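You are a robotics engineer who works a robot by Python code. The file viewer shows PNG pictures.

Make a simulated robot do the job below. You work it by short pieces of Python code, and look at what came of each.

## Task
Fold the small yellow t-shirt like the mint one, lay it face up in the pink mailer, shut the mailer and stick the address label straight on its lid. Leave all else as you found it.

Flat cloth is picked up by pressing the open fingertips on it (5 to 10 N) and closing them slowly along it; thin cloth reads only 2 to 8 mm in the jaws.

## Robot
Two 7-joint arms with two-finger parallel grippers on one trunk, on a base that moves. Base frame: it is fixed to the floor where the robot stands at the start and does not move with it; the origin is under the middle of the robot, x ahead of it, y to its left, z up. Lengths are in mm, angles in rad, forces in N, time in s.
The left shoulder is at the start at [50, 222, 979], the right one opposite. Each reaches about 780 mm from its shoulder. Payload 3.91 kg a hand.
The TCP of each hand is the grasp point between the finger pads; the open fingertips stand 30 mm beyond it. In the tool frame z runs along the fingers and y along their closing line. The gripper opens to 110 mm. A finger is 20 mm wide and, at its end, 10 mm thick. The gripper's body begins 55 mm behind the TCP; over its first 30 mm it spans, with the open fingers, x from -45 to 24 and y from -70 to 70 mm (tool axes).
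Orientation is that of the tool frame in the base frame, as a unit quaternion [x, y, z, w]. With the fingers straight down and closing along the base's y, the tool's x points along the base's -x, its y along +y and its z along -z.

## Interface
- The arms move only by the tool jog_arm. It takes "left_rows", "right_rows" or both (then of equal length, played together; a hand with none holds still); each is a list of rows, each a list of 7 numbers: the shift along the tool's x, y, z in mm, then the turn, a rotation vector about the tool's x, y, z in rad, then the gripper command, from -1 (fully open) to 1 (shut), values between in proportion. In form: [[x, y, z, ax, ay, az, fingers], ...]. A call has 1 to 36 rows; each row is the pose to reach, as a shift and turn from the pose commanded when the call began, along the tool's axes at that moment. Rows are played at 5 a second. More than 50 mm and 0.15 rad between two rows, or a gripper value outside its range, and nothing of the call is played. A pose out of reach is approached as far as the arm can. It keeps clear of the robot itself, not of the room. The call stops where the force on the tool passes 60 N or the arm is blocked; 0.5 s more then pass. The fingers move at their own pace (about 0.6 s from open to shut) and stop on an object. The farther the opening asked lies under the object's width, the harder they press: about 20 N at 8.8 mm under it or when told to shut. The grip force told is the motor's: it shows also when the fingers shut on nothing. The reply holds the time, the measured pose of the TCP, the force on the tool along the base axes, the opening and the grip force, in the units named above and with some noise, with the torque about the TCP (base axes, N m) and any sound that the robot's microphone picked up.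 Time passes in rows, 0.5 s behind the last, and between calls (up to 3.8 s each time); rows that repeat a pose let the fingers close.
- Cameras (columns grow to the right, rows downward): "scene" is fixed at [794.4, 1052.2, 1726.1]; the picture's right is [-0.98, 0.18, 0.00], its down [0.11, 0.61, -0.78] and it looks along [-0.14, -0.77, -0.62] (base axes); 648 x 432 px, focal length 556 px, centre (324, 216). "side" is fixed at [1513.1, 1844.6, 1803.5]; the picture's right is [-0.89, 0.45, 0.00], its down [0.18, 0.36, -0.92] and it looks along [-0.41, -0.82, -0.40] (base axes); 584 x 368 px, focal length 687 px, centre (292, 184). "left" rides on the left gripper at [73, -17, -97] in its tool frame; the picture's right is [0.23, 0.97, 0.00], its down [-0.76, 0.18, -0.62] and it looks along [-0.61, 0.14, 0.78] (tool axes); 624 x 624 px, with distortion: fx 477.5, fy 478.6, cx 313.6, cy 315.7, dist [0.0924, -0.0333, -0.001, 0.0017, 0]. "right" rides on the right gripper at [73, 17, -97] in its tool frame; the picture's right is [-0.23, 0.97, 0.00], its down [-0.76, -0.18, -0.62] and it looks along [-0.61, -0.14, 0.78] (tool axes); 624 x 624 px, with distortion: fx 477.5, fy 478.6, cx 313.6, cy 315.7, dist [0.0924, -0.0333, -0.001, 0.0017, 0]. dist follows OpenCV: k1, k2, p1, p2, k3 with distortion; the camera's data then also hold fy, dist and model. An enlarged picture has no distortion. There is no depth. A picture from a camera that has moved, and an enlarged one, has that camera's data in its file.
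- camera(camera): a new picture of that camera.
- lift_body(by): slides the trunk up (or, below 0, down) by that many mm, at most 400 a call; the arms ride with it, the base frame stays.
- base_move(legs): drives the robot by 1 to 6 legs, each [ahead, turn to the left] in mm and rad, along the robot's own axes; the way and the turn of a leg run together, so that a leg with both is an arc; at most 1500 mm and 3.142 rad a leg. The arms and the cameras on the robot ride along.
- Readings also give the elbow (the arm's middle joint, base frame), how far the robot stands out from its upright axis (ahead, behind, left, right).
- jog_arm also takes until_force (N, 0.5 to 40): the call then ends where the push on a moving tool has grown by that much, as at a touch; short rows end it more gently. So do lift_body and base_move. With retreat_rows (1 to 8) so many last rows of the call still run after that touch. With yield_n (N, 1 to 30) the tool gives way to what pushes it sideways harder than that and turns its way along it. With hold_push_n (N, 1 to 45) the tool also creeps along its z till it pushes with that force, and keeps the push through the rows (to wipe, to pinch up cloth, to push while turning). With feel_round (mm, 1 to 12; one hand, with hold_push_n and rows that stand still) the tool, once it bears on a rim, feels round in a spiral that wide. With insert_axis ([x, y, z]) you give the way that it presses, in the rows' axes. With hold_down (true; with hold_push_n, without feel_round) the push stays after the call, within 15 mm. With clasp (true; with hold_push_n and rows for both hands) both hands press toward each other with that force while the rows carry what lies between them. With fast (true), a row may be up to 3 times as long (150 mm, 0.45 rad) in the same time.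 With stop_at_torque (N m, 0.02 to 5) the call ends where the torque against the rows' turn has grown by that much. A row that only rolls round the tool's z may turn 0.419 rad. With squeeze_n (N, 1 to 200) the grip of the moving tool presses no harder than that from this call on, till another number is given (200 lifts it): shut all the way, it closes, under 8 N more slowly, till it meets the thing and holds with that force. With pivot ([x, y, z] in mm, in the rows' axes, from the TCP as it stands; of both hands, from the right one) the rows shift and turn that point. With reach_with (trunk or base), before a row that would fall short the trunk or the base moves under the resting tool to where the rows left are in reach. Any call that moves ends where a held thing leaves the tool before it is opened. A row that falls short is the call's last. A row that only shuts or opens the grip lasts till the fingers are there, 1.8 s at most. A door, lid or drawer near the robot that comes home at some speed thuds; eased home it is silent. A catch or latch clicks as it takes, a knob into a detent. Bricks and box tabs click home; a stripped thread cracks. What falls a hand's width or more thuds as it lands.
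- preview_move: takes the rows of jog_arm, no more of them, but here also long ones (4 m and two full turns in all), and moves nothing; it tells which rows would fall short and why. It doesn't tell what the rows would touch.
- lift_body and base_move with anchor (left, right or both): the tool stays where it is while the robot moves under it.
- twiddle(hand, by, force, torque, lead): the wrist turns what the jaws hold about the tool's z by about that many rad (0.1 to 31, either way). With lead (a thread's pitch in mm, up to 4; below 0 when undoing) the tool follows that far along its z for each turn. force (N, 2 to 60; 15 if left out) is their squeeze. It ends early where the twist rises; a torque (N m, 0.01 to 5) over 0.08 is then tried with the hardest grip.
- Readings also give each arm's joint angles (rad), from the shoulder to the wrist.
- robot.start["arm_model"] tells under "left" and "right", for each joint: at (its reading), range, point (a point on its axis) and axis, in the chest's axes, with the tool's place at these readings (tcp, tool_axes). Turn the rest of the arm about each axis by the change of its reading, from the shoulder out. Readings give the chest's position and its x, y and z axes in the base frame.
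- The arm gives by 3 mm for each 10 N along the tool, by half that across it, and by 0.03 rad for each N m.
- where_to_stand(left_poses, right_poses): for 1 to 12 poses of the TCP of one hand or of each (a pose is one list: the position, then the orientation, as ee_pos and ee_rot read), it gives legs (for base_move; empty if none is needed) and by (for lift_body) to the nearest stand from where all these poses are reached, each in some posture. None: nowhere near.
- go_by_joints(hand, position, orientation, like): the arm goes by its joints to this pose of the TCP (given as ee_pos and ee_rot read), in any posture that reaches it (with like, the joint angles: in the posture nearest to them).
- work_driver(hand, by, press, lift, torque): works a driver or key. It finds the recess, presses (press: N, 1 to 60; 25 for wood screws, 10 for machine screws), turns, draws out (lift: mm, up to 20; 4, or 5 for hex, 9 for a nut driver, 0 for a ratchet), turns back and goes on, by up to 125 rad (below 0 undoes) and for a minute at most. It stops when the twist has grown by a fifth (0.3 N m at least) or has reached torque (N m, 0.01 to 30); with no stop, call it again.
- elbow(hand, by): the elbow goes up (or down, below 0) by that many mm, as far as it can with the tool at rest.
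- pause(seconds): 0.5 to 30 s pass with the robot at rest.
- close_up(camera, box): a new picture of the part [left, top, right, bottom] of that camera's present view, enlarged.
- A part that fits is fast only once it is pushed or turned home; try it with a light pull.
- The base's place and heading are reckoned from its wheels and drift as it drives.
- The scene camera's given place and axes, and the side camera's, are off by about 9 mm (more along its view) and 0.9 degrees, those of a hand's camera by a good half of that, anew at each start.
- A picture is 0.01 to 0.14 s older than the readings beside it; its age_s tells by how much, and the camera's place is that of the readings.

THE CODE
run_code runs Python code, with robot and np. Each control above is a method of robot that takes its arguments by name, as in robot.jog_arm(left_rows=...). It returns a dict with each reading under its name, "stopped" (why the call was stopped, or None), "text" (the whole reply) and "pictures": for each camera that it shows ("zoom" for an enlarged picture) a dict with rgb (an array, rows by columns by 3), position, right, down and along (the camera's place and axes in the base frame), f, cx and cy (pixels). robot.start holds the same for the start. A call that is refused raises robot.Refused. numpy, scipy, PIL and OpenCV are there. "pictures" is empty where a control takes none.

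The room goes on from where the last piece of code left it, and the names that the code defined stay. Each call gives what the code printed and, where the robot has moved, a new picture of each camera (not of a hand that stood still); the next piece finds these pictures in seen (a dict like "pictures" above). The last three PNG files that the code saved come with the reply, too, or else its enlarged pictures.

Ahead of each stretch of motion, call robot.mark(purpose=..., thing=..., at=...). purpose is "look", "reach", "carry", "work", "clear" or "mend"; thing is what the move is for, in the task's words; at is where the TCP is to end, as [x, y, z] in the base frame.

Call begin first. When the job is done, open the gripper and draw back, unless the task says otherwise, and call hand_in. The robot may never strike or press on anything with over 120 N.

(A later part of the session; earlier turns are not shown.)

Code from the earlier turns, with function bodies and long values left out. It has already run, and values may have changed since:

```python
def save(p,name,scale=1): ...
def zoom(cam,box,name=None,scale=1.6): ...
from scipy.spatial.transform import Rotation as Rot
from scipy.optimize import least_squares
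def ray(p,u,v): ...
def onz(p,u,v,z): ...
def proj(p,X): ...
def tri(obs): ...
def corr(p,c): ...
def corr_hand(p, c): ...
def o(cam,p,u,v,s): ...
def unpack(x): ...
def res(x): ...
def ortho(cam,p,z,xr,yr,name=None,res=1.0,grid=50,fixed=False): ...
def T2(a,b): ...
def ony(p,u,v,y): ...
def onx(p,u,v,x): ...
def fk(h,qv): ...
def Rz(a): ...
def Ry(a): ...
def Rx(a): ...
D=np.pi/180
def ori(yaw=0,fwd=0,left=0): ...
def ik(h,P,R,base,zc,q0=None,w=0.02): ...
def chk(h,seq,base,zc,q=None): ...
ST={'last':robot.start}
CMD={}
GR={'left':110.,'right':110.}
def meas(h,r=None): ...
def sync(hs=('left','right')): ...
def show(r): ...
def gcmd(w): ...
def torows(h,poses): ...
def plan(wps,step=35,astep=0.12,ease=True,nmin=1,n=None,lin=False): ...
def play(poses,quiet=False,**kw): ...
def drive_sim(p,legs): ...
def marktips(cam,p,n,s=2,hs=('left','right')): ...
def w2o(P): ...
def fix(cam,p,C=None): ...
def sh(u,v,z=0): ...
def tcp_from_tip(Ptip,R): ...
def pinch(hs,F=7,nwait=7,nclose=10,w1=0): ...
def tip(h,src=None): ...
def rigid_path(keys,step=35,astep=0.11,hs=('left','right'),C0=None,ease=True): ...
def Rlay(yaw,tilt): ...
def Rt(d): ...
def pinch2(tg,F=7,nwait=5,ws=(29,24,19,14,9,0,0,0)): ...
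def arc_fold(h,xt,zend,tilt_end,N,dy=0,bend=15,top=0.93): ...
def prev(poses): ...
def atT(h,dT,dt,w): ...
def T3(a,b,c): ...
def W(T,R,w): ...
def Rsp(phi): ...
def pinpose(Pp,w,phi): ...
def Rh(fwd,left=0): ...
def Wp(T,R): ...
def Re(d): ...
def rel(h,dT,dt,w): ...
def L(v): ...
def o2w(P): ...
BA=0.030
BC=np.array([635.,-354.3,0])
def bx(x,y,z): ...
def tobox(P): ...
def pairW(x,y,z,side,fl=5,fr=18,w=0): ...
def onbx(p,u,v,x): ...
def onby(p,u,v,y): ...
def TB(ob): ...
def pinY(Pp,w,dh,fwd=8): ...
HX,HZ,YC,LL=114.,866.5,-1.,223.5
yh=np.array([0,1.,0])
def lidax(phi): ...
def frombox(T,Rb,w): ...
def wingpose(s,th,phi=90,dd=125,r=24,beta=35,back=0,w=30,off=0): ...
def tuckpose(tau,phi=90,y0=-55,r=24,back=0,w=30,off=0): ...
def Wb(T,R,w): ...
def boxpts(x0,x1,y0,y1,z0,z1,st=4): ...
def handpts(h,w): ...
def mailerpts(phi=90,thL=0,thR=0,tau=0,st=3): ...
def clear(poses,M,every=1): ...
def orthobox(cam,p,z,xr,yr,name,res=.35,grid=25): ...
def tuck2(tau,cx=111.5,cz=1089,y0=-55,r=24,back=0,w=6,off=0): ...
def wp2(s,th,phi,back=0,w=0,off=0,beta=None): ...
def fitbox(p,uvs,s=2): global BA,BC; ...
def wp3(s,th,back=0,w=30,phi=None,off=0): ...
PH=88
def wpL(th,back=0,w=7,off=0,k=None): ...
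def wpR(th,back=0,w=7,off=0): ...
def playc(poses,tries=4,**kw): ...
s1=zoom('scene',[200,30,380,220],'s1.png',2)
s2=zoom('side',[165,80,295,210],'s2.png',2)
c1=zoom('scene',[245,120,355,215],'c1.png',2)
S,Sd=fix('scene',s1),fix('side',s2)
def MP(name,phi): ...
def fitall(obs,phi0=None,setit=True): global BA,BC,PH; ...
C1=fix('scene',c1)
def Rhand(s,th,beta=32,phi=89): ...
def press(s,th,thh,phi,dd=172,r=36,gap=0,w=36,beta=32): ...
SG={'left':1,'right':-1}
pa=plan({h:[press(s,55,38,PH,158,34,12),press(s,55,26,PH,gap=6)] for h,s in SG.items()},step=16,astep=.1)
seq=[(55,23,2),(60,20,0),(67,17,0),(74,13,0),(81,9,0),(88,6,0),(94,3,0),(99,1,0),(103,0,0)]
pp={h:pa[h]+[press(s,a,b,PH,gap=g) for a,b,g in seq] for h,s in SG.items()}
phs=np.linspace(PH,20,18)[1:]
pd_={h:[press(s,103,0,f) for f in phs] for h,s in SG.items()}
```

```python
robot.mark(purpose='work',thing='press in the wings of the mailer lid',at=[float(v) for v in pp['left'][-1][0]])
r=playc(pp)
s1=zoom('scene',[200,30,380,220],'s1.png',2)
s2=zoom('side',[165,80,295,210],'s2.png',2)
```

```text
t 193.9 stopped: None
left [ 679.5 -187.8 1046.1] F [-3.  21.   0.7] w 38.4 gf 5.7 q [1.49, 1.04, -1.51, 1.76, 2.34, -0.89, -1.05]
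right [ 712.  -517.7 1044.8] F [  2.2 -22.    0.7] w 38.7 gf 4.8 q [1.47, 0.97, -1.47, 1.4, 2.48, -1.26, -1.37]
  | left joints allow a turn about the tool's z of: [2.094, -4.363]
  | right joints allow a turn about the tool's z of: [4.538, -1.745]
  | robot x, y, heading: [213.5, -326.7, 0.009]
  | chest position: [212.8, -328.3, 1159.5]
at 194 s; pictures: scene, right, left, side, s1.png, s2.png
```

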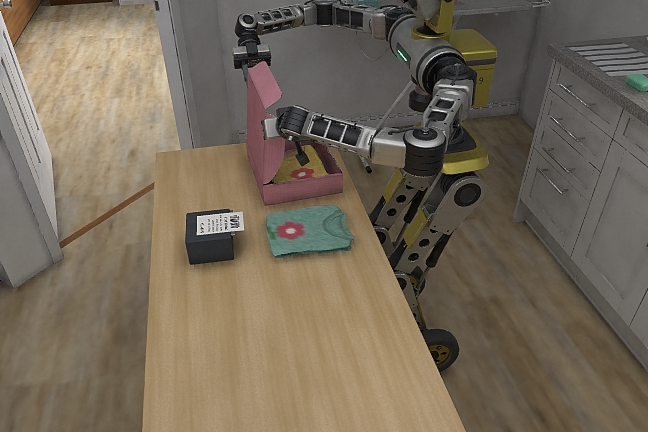

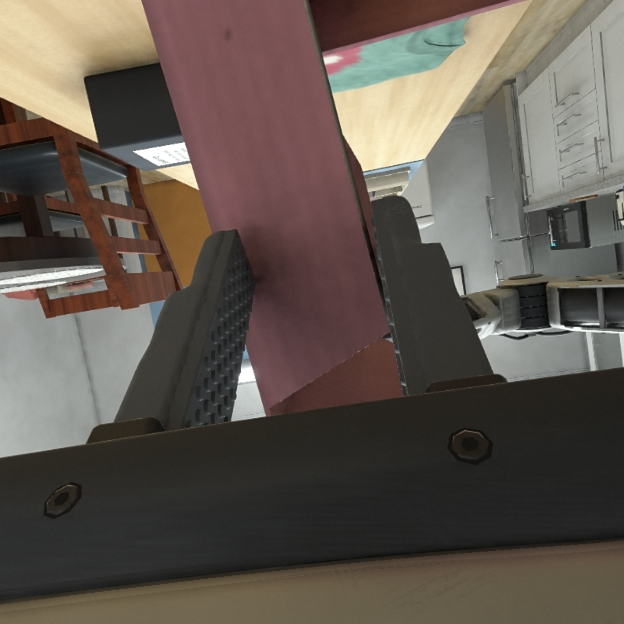

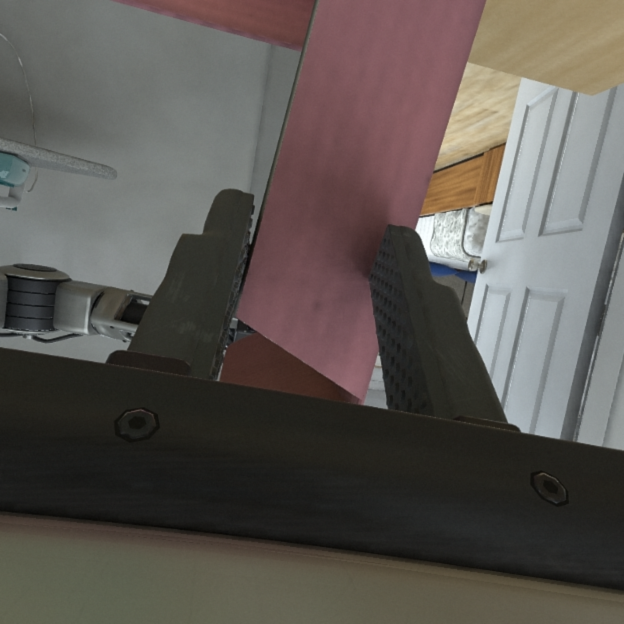

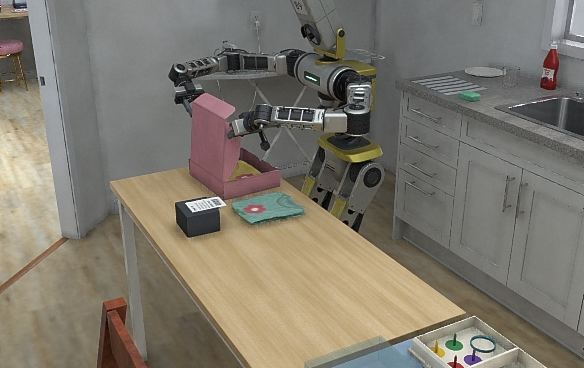

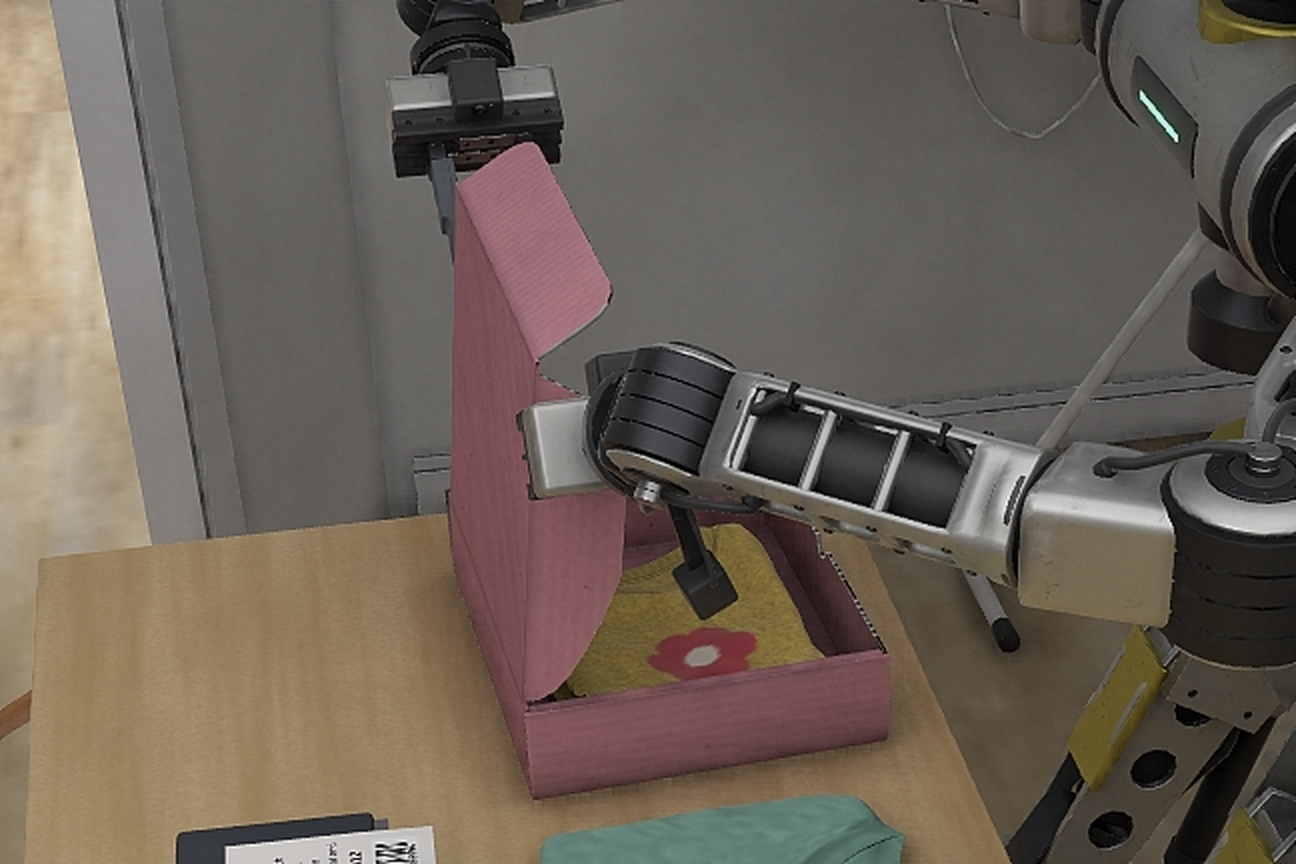

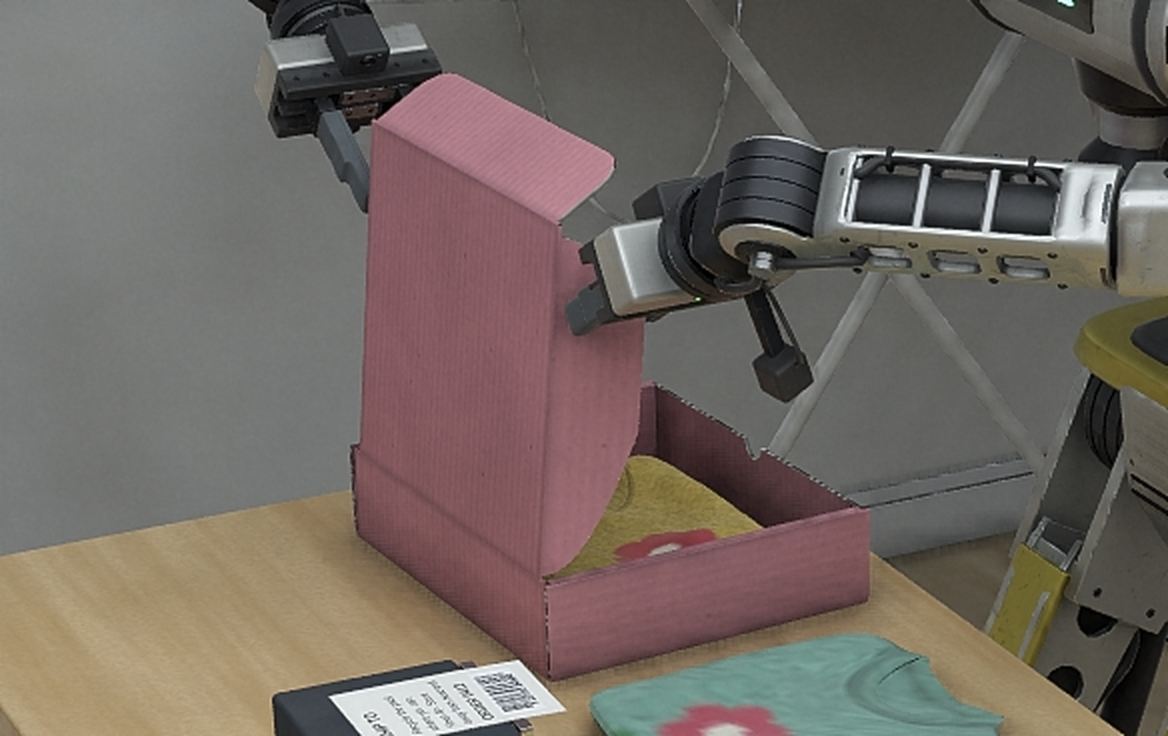

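```python
BCo,BAo,PHo=BC.copy(),BA,PH
S,Sd=fix('scene',s1),fix('side',s2)
fitall([(S,'FLb',887,739),(S,'BLb',534,798),(Sd,'FRt',654,383),(Sd,'FLb',869,601),(S,'tL',536,362),(Sd,'tL',557,223),(S,'tR',457,186),(Sd,'tR',373,121)])
pl=robot.camera(camera='left')['pictures']['left']; save(pl,'l.png',2)
pr=robot.camera(camera='right')['pictures']['right']; save(pr,'r.png',2)
def tolid(X,phi=None):
    d,m=lidax(phi or PH); v=np.array(X)-[HX,YC,HZ]; return np.array([v@d,v[1],v@m])
for h,s in SG.items():
    P,R=meas(h); w=ST['last'][h+'_grip_width']
    print(h,'cmd-meas',(CMD[h][0]-P).round(1),(Rot.from_matrix(R.T@CMD[h][1]).as_rotvec()/D).round(1))
    for nm,c in (('outer top inner',[-10,s*w/2,30]),('outer top back',[-10,s*(w/2+10),30]),('inner top',[-10,-s*w/2,30])):
        print('  ',nm,tolid(tobox(P+R@c)).round(1))
```

```text
fit [633.5214, -355.9858, 0.1025, 83.8382] {'FLb0': 0.5, 'BLb1': 1.0, 'FRt2': 1.2, 'FLb3': 0.5, 'tL4': 0.4, 'tL5': 0.2, 'tR6': 1.0, 'tR7': 0.8}
left cmd-meas [0. 0. 0.] [0. 0. 0.]
   outer top inner [174.8 133.3  12.3]
   outer top back [173.9 133.6   2.4]
   inner top [178.  132.5  50.6]
right cmd-meas [0. 0. 0.] [0. 0. 0.]
   outer top inner [ 173.4 -137.9   13.4]
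   outer top back [ 172.5 -138.3    3.4]
   inner top [ 177.  -136.5   51.9]
at 194 s; pictures: l.png, r.png
```

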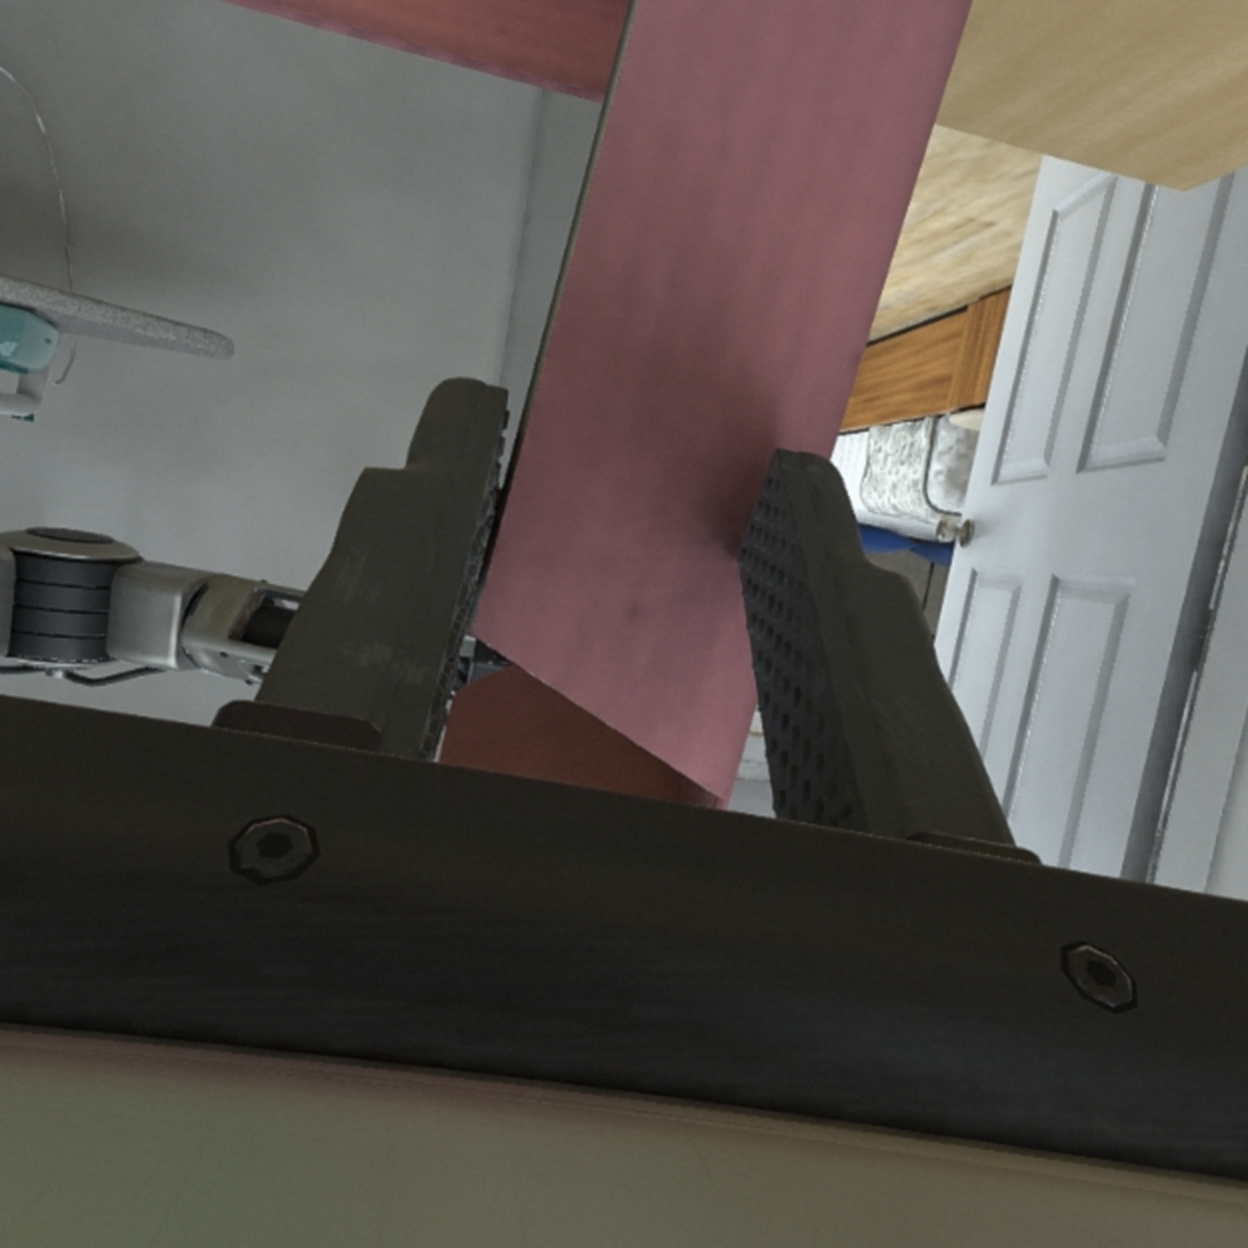

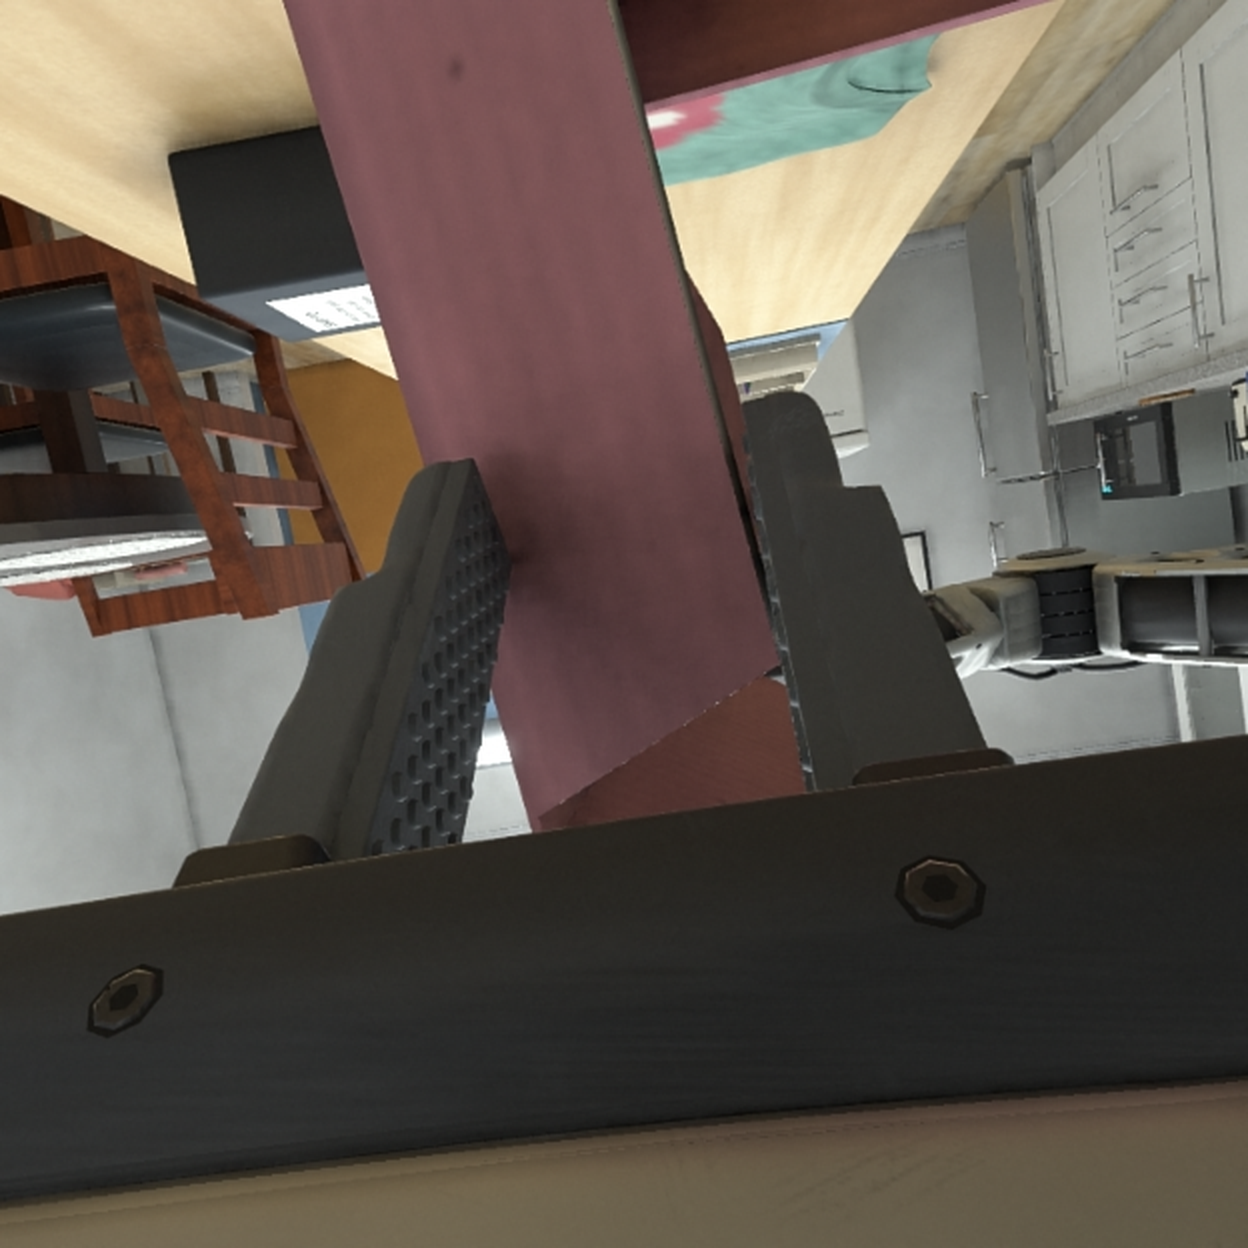

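```python
for h in SG: print(h,'planned-meas',(pp[h][-1][0]-meas(h)[0]).round(1),(Rot.from_matrix(meas(h)[1].T@pp[h][-1][1]).as_rotvec()/D).round(1))
L_,R_=fix('left',pl),fix('right',pr)
def raylid(p,u,v):
    o,dv=ray(p,u,v); a=tolid(tobox(o)); b=tolid(tobox(o+dv*100)); return a,(b-a)/100
def at_d(p,u,v,dd):
    a,b=raylid(p,u,v); return (a+b*(dd-a[0])/b[0]).round(1)
def at_y(p,u,v,yy):
    a,b=raylid(p,u,v); return (a+b*(yy-a[1])/b[1]).round(1)
print('L corner',[at_d(L_,473/2,636/2,x).tolist() for x in(193,195,197)],'crease top',[at_d(L_,725/2,800/2,x).tolist() for x in(213,215,217)])
print('R corner',[at_d(R_,778/2,666/2,x).tolist() for x in(193,195,197)],'crease top',[at_d(R_,541/2,816/2,x).tolist() for x in(213,215,217)])
X,e=TB([(S,622/2,573/2),(Sd,638/2,432/2)]); print('taper corner',tolid(X),e)
X,e=TB([(L_,725/2,800/2),(S,538/2,375/2),(Sd,561/2,235/2)]); print('crease top L',tolid(X),e)
for nm,p,pts in(('L edge',L_,[(632,10),(560,280),(490,570)]),('L crease',L_,[(968,10),(900,230),(835,450)]),('R edge',R_,[(612,10),(690,300),(760,600)]),('R crease',R_,[(288,10),(360,250),(420,450)])):
    s=1 if nm[0]=='L' else -1
    for yy in (128,132,136,140,144): print(nm,yy,[at_y(p,u/2,v/2,s*yy)[[0,2]].tolist() for u,v in pts])
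```

```text
left planned-meas [ -1.7 -10.1  -1.2] [ 1.4 -0.4  0.5]
right planned-meas [-3.6 10.9  0.1] [-1.5 -0.4 -1.2]
L corner [[193.0, 161.0, 49.6], [195.0, 145.4, 49.3], [197.0, 129.7, 49.1]] crease top [[213.0, 131.2, 1.0], [215.0, 122.6, -1.8], [217.0, 114.0, -4.6]]
R corner [[193.0, -177.9, 50.5], [195.0, -165.2, 49.9], [197.0, -152.4, 49.3]] crease top [[213.0, -139.8, 4.9], [215.0, -131.9, 2.2], [217.0, -123.9, -0.5]]
taper corner [ 94.7 145.3  52.6] [1.0, 1.0]
crease top L [215.3 128.2   1.1] [1.9, 0.4, 1.6]
L edge 128 [[99.3, 49.9], [139.4, 50.2], [186.1, 49.2]]
L edge 132 [[101.3, 49.9], [140.4, 50.2], [185.9, 49.2]]
L edge 136 [[103.3, 50.0], [141.3, 50.3], [185.6, 49.3]]
L edge 140 [[105.3, 50.0], [142.3, 50.3], [185.4, 49.4]]
L edge 144 [[107.2, 50.1], [143.2, 50.3], [185.2, 49.4]]
L crease 128 [[82.0, -0.5], [115.5, -0.5], [151.5, -0.9]]
L crease 132 [[84.4, 0.9], [117.1, 0.8], [152.1, 0.4]]
L crease 136 [[86.8, 2.2], [118.6, 2.1], [152.8, 1.7]]
L crease 140 [[89.3, 3.5], [120.2, 3.5], [153.4, 3.1]]
L crease 144 [[91.7, 4.8], [121.8, 4.8], [154.1, 4.4]]
R edge 128 [[95.6, 50.3], [139.8, 50.3], [189.4, 48.4]]
R edge 132 [[97.6, 50.4], [140.7, 50.5], [189.0, 48.5]]
R edge 136 [[99.6, 50.5], [141.6, 50.6], [188.7, 48.7]]
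R edge 140 [[101.6, 50.7], [142.5, 50.7], [188.3, 48.9]]
R edge 144 [[103.6, 50.8], [143.4, 50.8], [188.0, 49.1]]
R crease 128 [[77.4, 0.5], [115.0, -0.1], [148.8, -0.6]]
R crease 132 [[79.8, 1.9], [116.5, 1.3], [149.5, 0.8]]
R crease 136 [[82.3, 3.2], [118.0, 2.6], [150.1, 2.2]]
R crease 140 [[84.7, 4.6], [119.6, 4.0], [150.8, 3.6]]
R crease 144 [[87.2, 6.0], [121.1, 5.4], [151.5, 5.0]]
at 194 s; pictures: none, as the robot has not moved
```

```python
for h in SG: CMD[h]=(pp[h][-1][0].copy(),pp[h][-1][1].copy())
def rot_about(pose,C,axis,ang):
    P,R,w=pose; Q=Rot.from_rotvec(np.array(axis)*ang).as_matrix(); return (C+Q@(P-C),Q@R,w)
def crease(s,phi=None):
    d,m=lidax(phi or PH); return bx(HX,YC+s*130,HZ),Rz(BA)@d
pf={}
for h,s in SG.items():
    C,dv=crease(s); yw=Rz(BA)@yh; rows=[]
    for a,w,out in ((3,36,.3),(6,36,.6),(8,36,1),(8,45,1),(7,45,1),(7,45,1),(7,45,1)):
        P,R,_=rot_about((*CMD[h],36),C,dv,s*a*D)
        sh=0 if w==36 else (w-38.4)/2
        rows.append((P-s*R[:,1]*sh+s*yw*out,R,w))
    pf[h]=rows
    print(h,(Rz(-BA)@rows[-1][1])[:,2].round(2),tolid(tobox(rows[-1][0]+rows[-1][1]@[-10,s*22.5,30])).round(1),tolid(tobox(CMD[h][0]+CMD[h][1]@[-10,s*19.2,30])).round(1))
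```

```text
left [ 0.1 -0.8 -0.5] [174.1 122.   15. ] [174.1 122.9  16. ]
right [ 0.1  0.8 -0.5] [ 174.2 -124.9   16.3] [ 174.2 -126.    16.9]
at 194 s; pictures: none, as the robot has not moved
```

```python
def playk(poses,**kw):
    "play and keep the commanded pose as the reference even when the arms give"
    r=play(poses,quiet=True,**kw)
    if not r['stopped']:
        for h in poses: CMD[h]=(np.array(poses[h][-1][0],float),poses[h][-1][1])
    return show(r)
robot.mark(purpose='mend',thing='wings of the mailer lid',at=[float(v) for v in pf['left'][-1][0]])
r=playk(pf)
s1=zoom('scene',[200,30,380,220],'s1.png',2)
s2=zoom('side',[165,80,295,210],'s2.png',2)
```

```text
t 195.3 stopped: None
left [ 673.7 -195.4 1045. ] F [-0.6 14.7 -0.2] w 47.4 gf 3.4 q [1.53, 1.08, -1.58, 1.87, 2.26, -0.72, -0.91]
right [ 704.2 -511.1 1043.5] F [  2.5 -15.1  -0.2] w 46.8 gf 3.3 q [1.48, 1.04, -1.5, 1.54, 2.48, -1.09, -1.28]
  | left_mean force: [-0.59, 14.71, -0.09]
  | right_mean force: [2.42, -15.2, -0.23]
  | left joints allow a turn about the tool's z of: [2.269, -4.363]
  | right joints allow a turn about the tool's z of: [4.538, -1.92]
  | robot x, y, heading: [213.5, -326.7, 0.009]
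  | chest position: [213.0, -328.4, 1160.5]
at 195 s; pictures: scene, right, left, side, s1.png, s2.png
```

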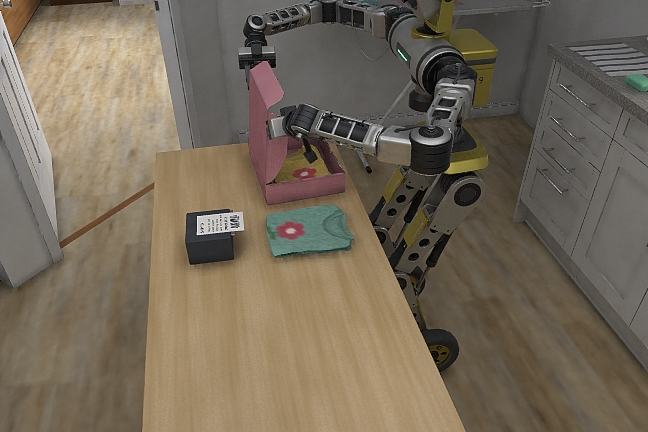

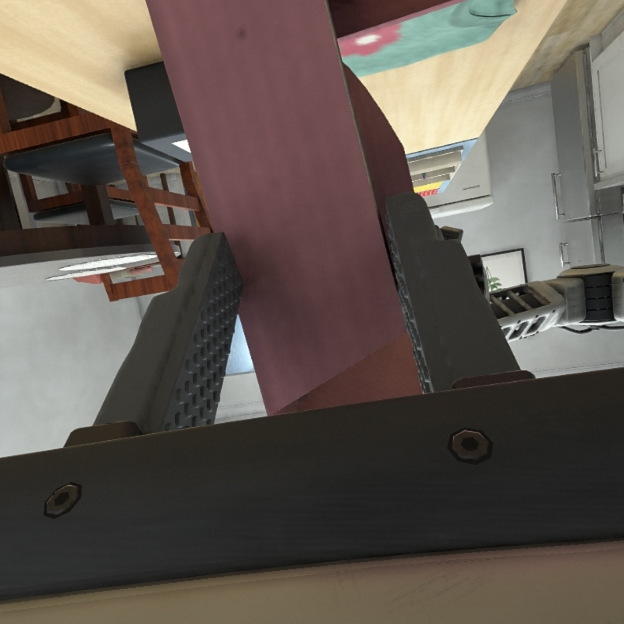

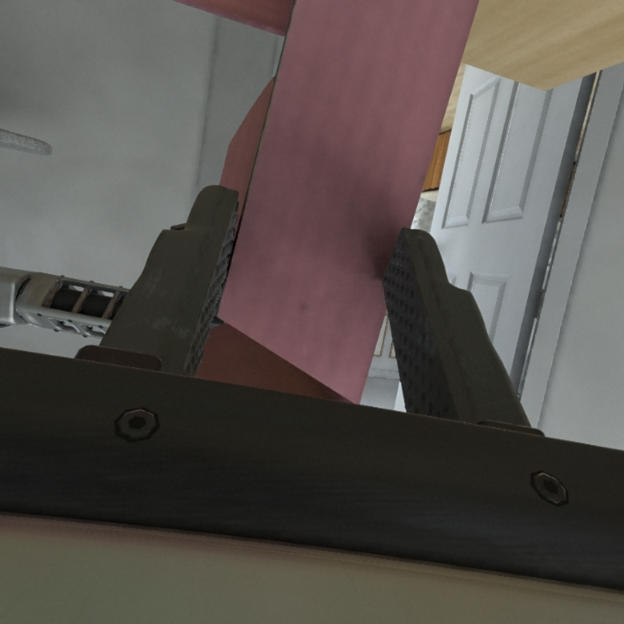

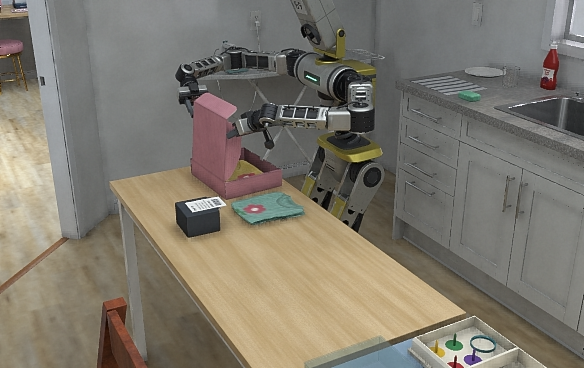

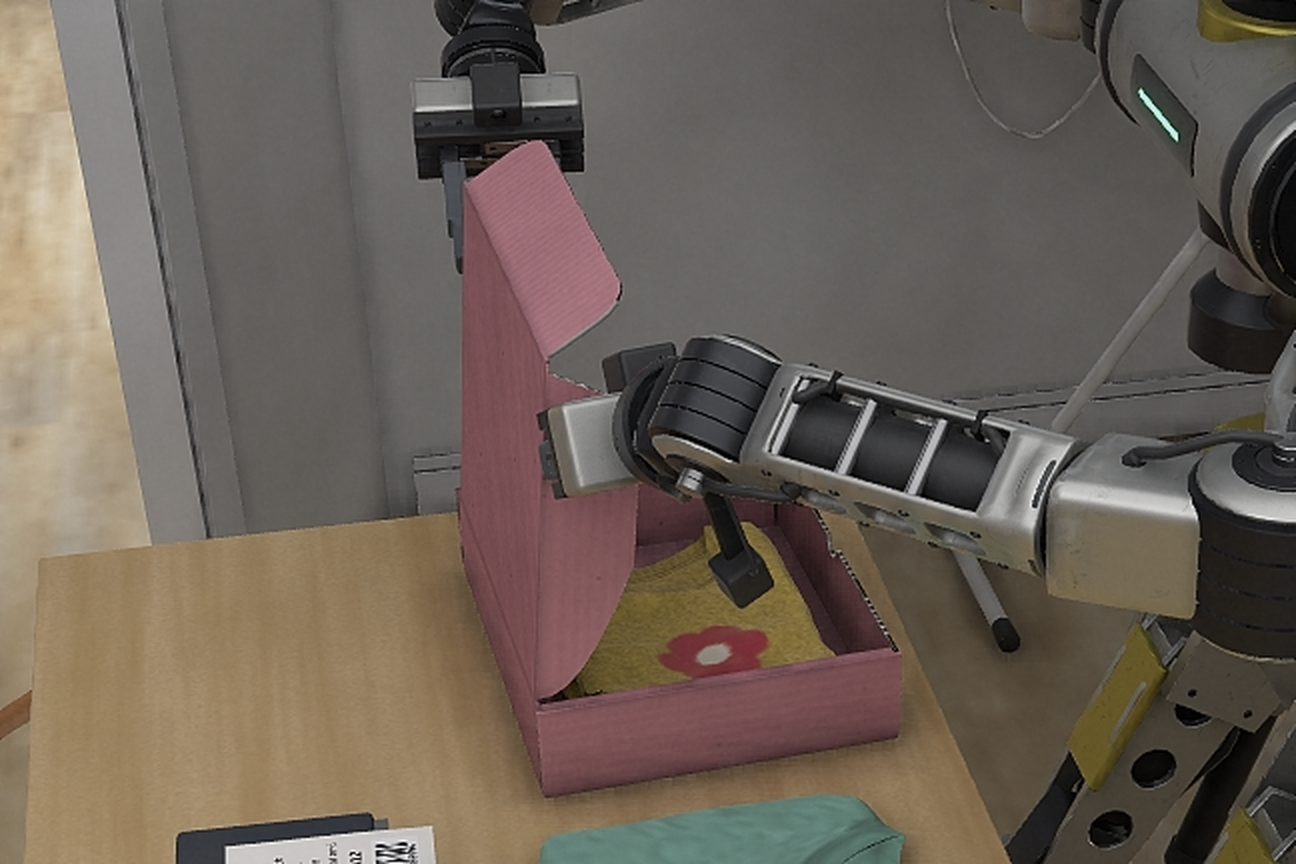

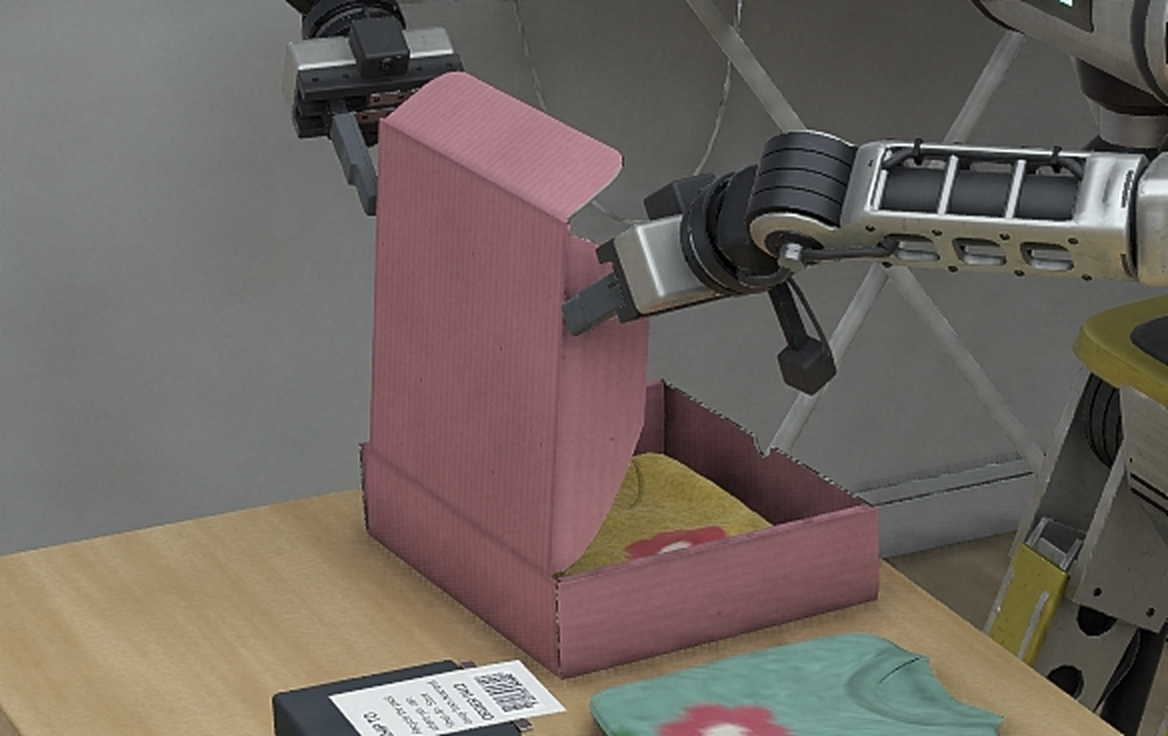

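```python
S,Sd=fix('scene',s1),fix('side',s2)
fitall([(S,'FLb',898,737),(S,'BLb',545,797),(Sd,'FRt',664,380),(Sd,'FLb',878,599),(S,'tL',547,360),(Sd,'tL',567,221),(S,'tR',465,184),(Sd,'tR',381,119)])
X,e=TB([(S,634/2,565/2),(Sd,645/2,421/2)]); print('taper corner',tolid(X),e)
for h,s in SG.items():
    P,R=meas(h); w=ST['last'][h+'_grip_width']
    print(h,'cmd-meas',(CMD[h][0]-P).round(1),(Rot.from_matrix(R.T@CMD[h][1]).as_rotvec()/D).round(1))
    for nm,c in (('outer top inner',[-10,s*w/2,30]),('outer top back',[-10,s*(w/2+10),30]),('inner top',[-10,-s*w/2,30]),('inner bottom',[10,-s*w/2,30])):
        print('  ',nm,tolid(tobox(P+R@c)).round(1))
zl=zoom('left',[170,150,470,450],'zl.png',1.6)
zr=zoom('right',[170,150,470,450],'zr.png',1.6)
zs=zoom('side',[215,100,275,160],'zs.png',2)
```

```text
fit [626.3238, -356.6426, 0.103, 84.1911] {'FLb0': 0.4, 'BLb1': 0.3, 'FRt2': 0.4, 'FLb3': 0.5, 'tL4': 0.3, 'tL5': 0.5, 'tR6': 0.2, 'tR7': 1.1}
taper corner [ 98.1 142.7  52.8] [0.2, 0.2]
left cmd-meas [-1.4 -6.8 -0.4] [ 1.  -0.3  0.2]
   outer top inner [173.3 129.2   5. ]
   outer top back [172.5 130.5  -4.9]
   inner top [176.9 122.8  51.9]
   inner bottom [160.1 133.3  54.6]
right cmd-meas [-2.4  7.6  1. ] [-1.1 -0.1 -0.9]
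   outer top inner [ 171.8 -133.7    7.2]
   outer top back [ 170.9 -135.2   -2.6]
   inner top [ 175.9 -126.7   53.3]
   inner bottom [ 159.1 -137.    56.4]
at 195 s; pictures: zl.png, zr.png, zs.png
```

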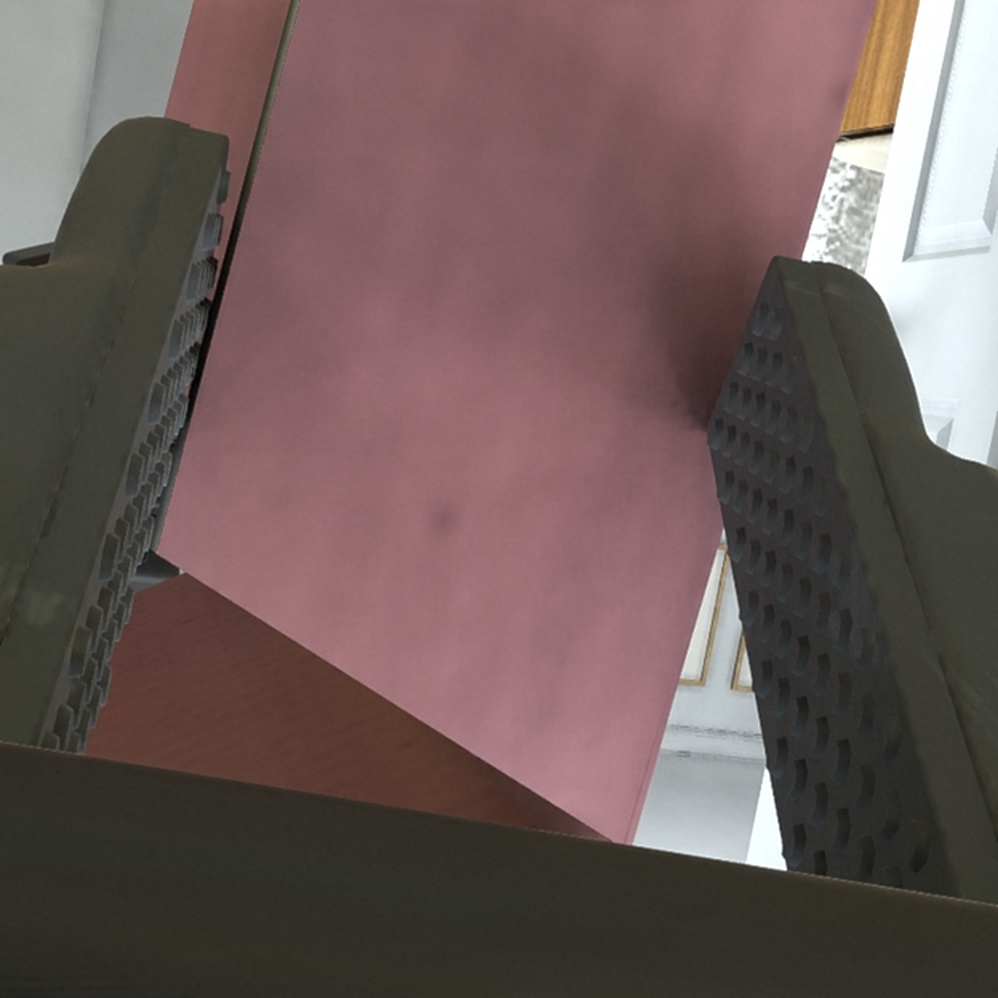

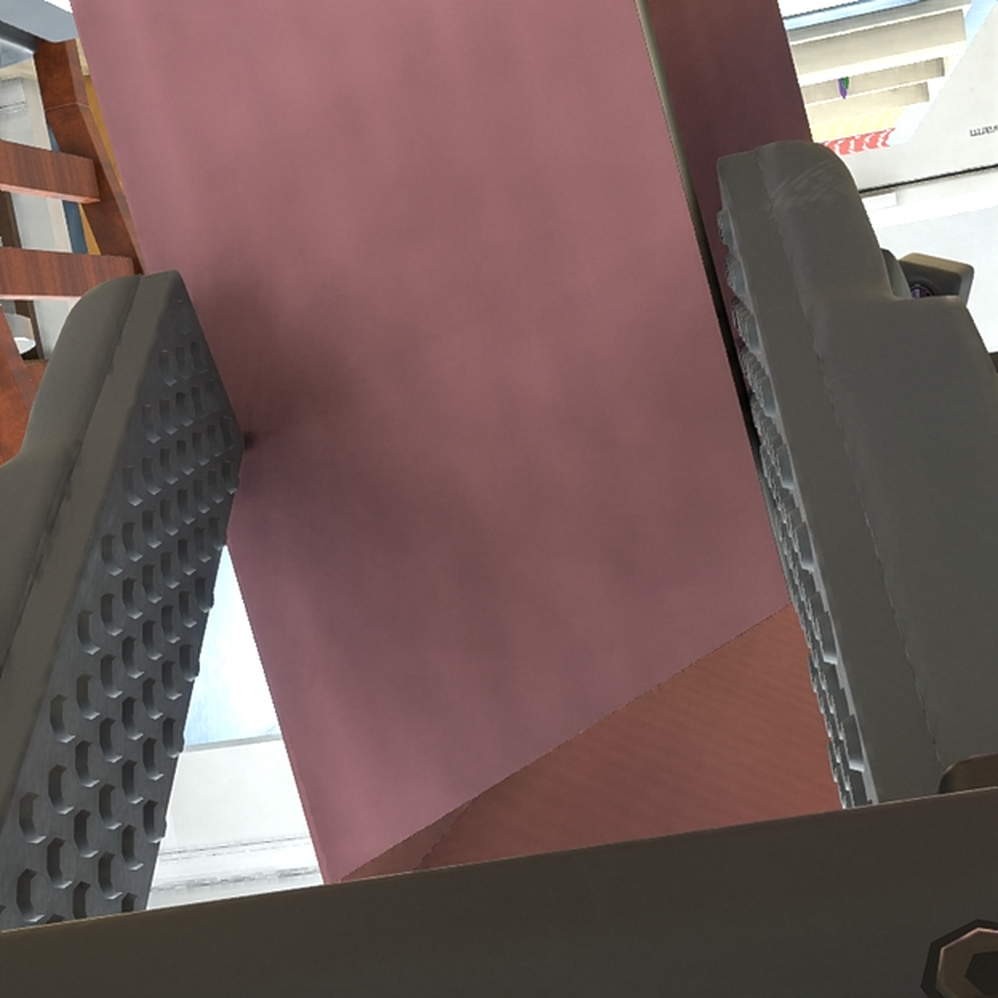

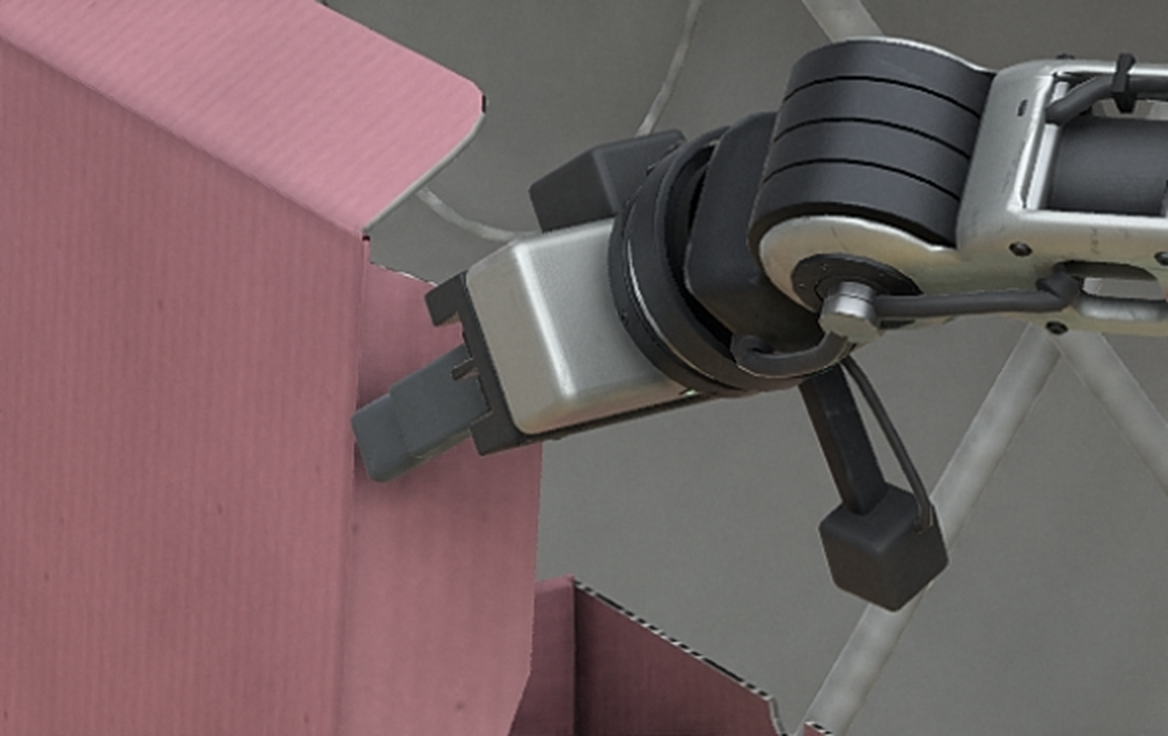

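```python
LF={'yc':YC-2.25,'hw':130.0}
def lidpt(s,dd,yp,mm,phi=None):
    d,m=lidax(phi or PH); return np.array([HX,LF['yc']+s*(LF['hw']+yp),HZ])+d*dd+m*mm
def lidco(s,Xb,phi=None):
    d,m=lidax(phi or PH); v=np.array(Xb)-[HX,LF['yc'],HZ]; return np.array([v@d,s*v[1]-LF['hw'],v@m])
def cpose(s,cn,dd,yp,mm,thh,w,phi=None,beta=32,phh=None):
    "pad-side top corner of the outer (O) or inner (I) finger at lid coordinates"
    phi=phi or PH; R=Rhand(s,thh,beta,phh if phh is not None else phi); C=np.array([-10,(s if cn=='O' else -s)*w/2,0])
    return frombox(lidpt(s,dd,yp,mm,phi)-R@C,R,w)
def corners(src='meas',phi=None):
    out={}
    for h,s in SG.items():
        P,R=meas(h) if src=='meas' else CMD[h]; w=ST['last'][h+'_grip_width'] if src=='meas' else GR[h]
        out[h]={cn:lidco(s,tobox(P+R@[-10,k*s*w/2,30]),phi) for cn,k in(('O',1),('I',-1))}
        print(src,h,{k:v.round(1).tolist() for k,v in out[h].items()})
    return out
def lag(poses,w0=None):
    "gripper orders one row after the arm's"
    out={}
    for h,L in poses.items():
        ws=[GR[h]]+[p[2] for p in L]; L2=list(L)+[L[-1]]
        out[h]=[(P,R,w) for (P,R,_),w in zip(L2,ws)]
    return out
cm=corners(); cc=corners('cmd')
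p1={}
for h,s in SG.items():
    I0=cc[h]['I']; Im=cm[h]['I']; rows=[]
    for k,w in enumerate((42,38,34,30),1):
        f=k/4; yO=cc[h]['O'][1]*(1-f)+f*(-4.8)
        mI=I0[2]*(1-f)+f*(Im[2]+0.8)
        rows.append(cpose(s,'I',I0[0],yO-w*np.sin(7*D),mI,7,w,phh=89-2*f))
    p1[h]=rows
p1=lag(p1)
for h in SG: p1[h]+=[p1[h][-1]]*2; print(h,np.array(torows(h,p1[h])).round(2))
```

```text
meas left {'O': [173.3, 1.4, 5.0], 'I': [176.9, -4.9, 51.9]}
meas right {'O': [171.8, 1.4, 7.2], 'I': [175.9, -5.6, 53.3]}
cmd left {'O': [173.2, -5.8, 8.8], 'I': [177.0, -11.1, 53.4]}
cmd right {'O': [173.3, -7.2, 10.2], 'I': [177.1, -12.8, 54.7]}
left [[-0.2 -1.5 -0.6 -0.   0.   0.   0.2]
 [ 0.  -3.3 -1.3 -0.   0.   0.   0.2]
 [ 0.3 -5.1 -2.  -0.   0.   0.   0.3]
 [ 0.7 -6.9 -2.6 -0.   0.   0.   0.4]
 [ 0.7 -6.9 -2.6 -0.   0.   0.   0.5]
 [ 0.7 -6.9 -2.6 -0.   0.   0.   0.5]
 [ 0.7 -6.9 -2.6 -0.   0.   0.   0.5]]
right [[ 0.1  1.2 -1.1  0.   0.  -0.   0.2]
 [ 0.5  3.  -2.   0.   0.  -0.   0.2]
 [ 1.   4.8 -3.   0.   0.  -0.   0.3]
 [ 1.5  6.5 -4.   0.   0.  -0.   0.4]
 [ 1.5  6.5 -4.   0.   0.  -0.   0.5]
 [ 1.5  6.5 -4.   0.   0.  -0.   0.5]
 [ 1.5  6.5 -4.   0.   0.  -0.   0.5]]
at 195 s; pictures: none, as the robot has not moved
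```

```python
robot.mark(purpose='work',thing='fold the wings of the mailer lid square',at=[float(v) for v in p1['left'][-1][0]])
r=playk(p1)
cm=corners()
s1=zoom('scene',[200,30,380,220],'s1.png',2)
s2=zoom('side',[165,80,295,210],'s2.png',2)
```

```text
t 201.6 stopped: None
left [ 666.8 -193.2 1045.6] F [-1.1 16.   1.1] w 35.4 gf 9.9 q [1.54, 1.11, -1.59, 1.92, 2.22, -0.7, -0.89]
right [ 697.9 -516.3 1044.2] F [  2.7 -17.8  -0.4] w 35.4 gf 10.5 q [1.48, 1.08, -1.49, 1.59, 2.45, -1.07, -1.28]
  | left_mean force: [-1.19, 16.0, 1.09]
  | right_mean force: [2.64, -17.84, -0.45]
  | left joints allow a turn about the tool's z of: [2.269, -4.363]
  | right joints allow a turn about the tool's z of: [4.538, -1.745]
  | robot x, y, heading: [213.5, -326.7, 0.009]
  | chest position: [213.1, -328.5, 1160.5]
meas left {'O': [175.3, 3.8, 17.1], 'I': [177.1, -1.2, 52.1]}
meas right {'O': [173.9, 5.3, 19.2], 'I': [175.8, -0.1, 54.1]}
at 202 s; pictures: scene, right, left, side, s1.png, s2.png
```

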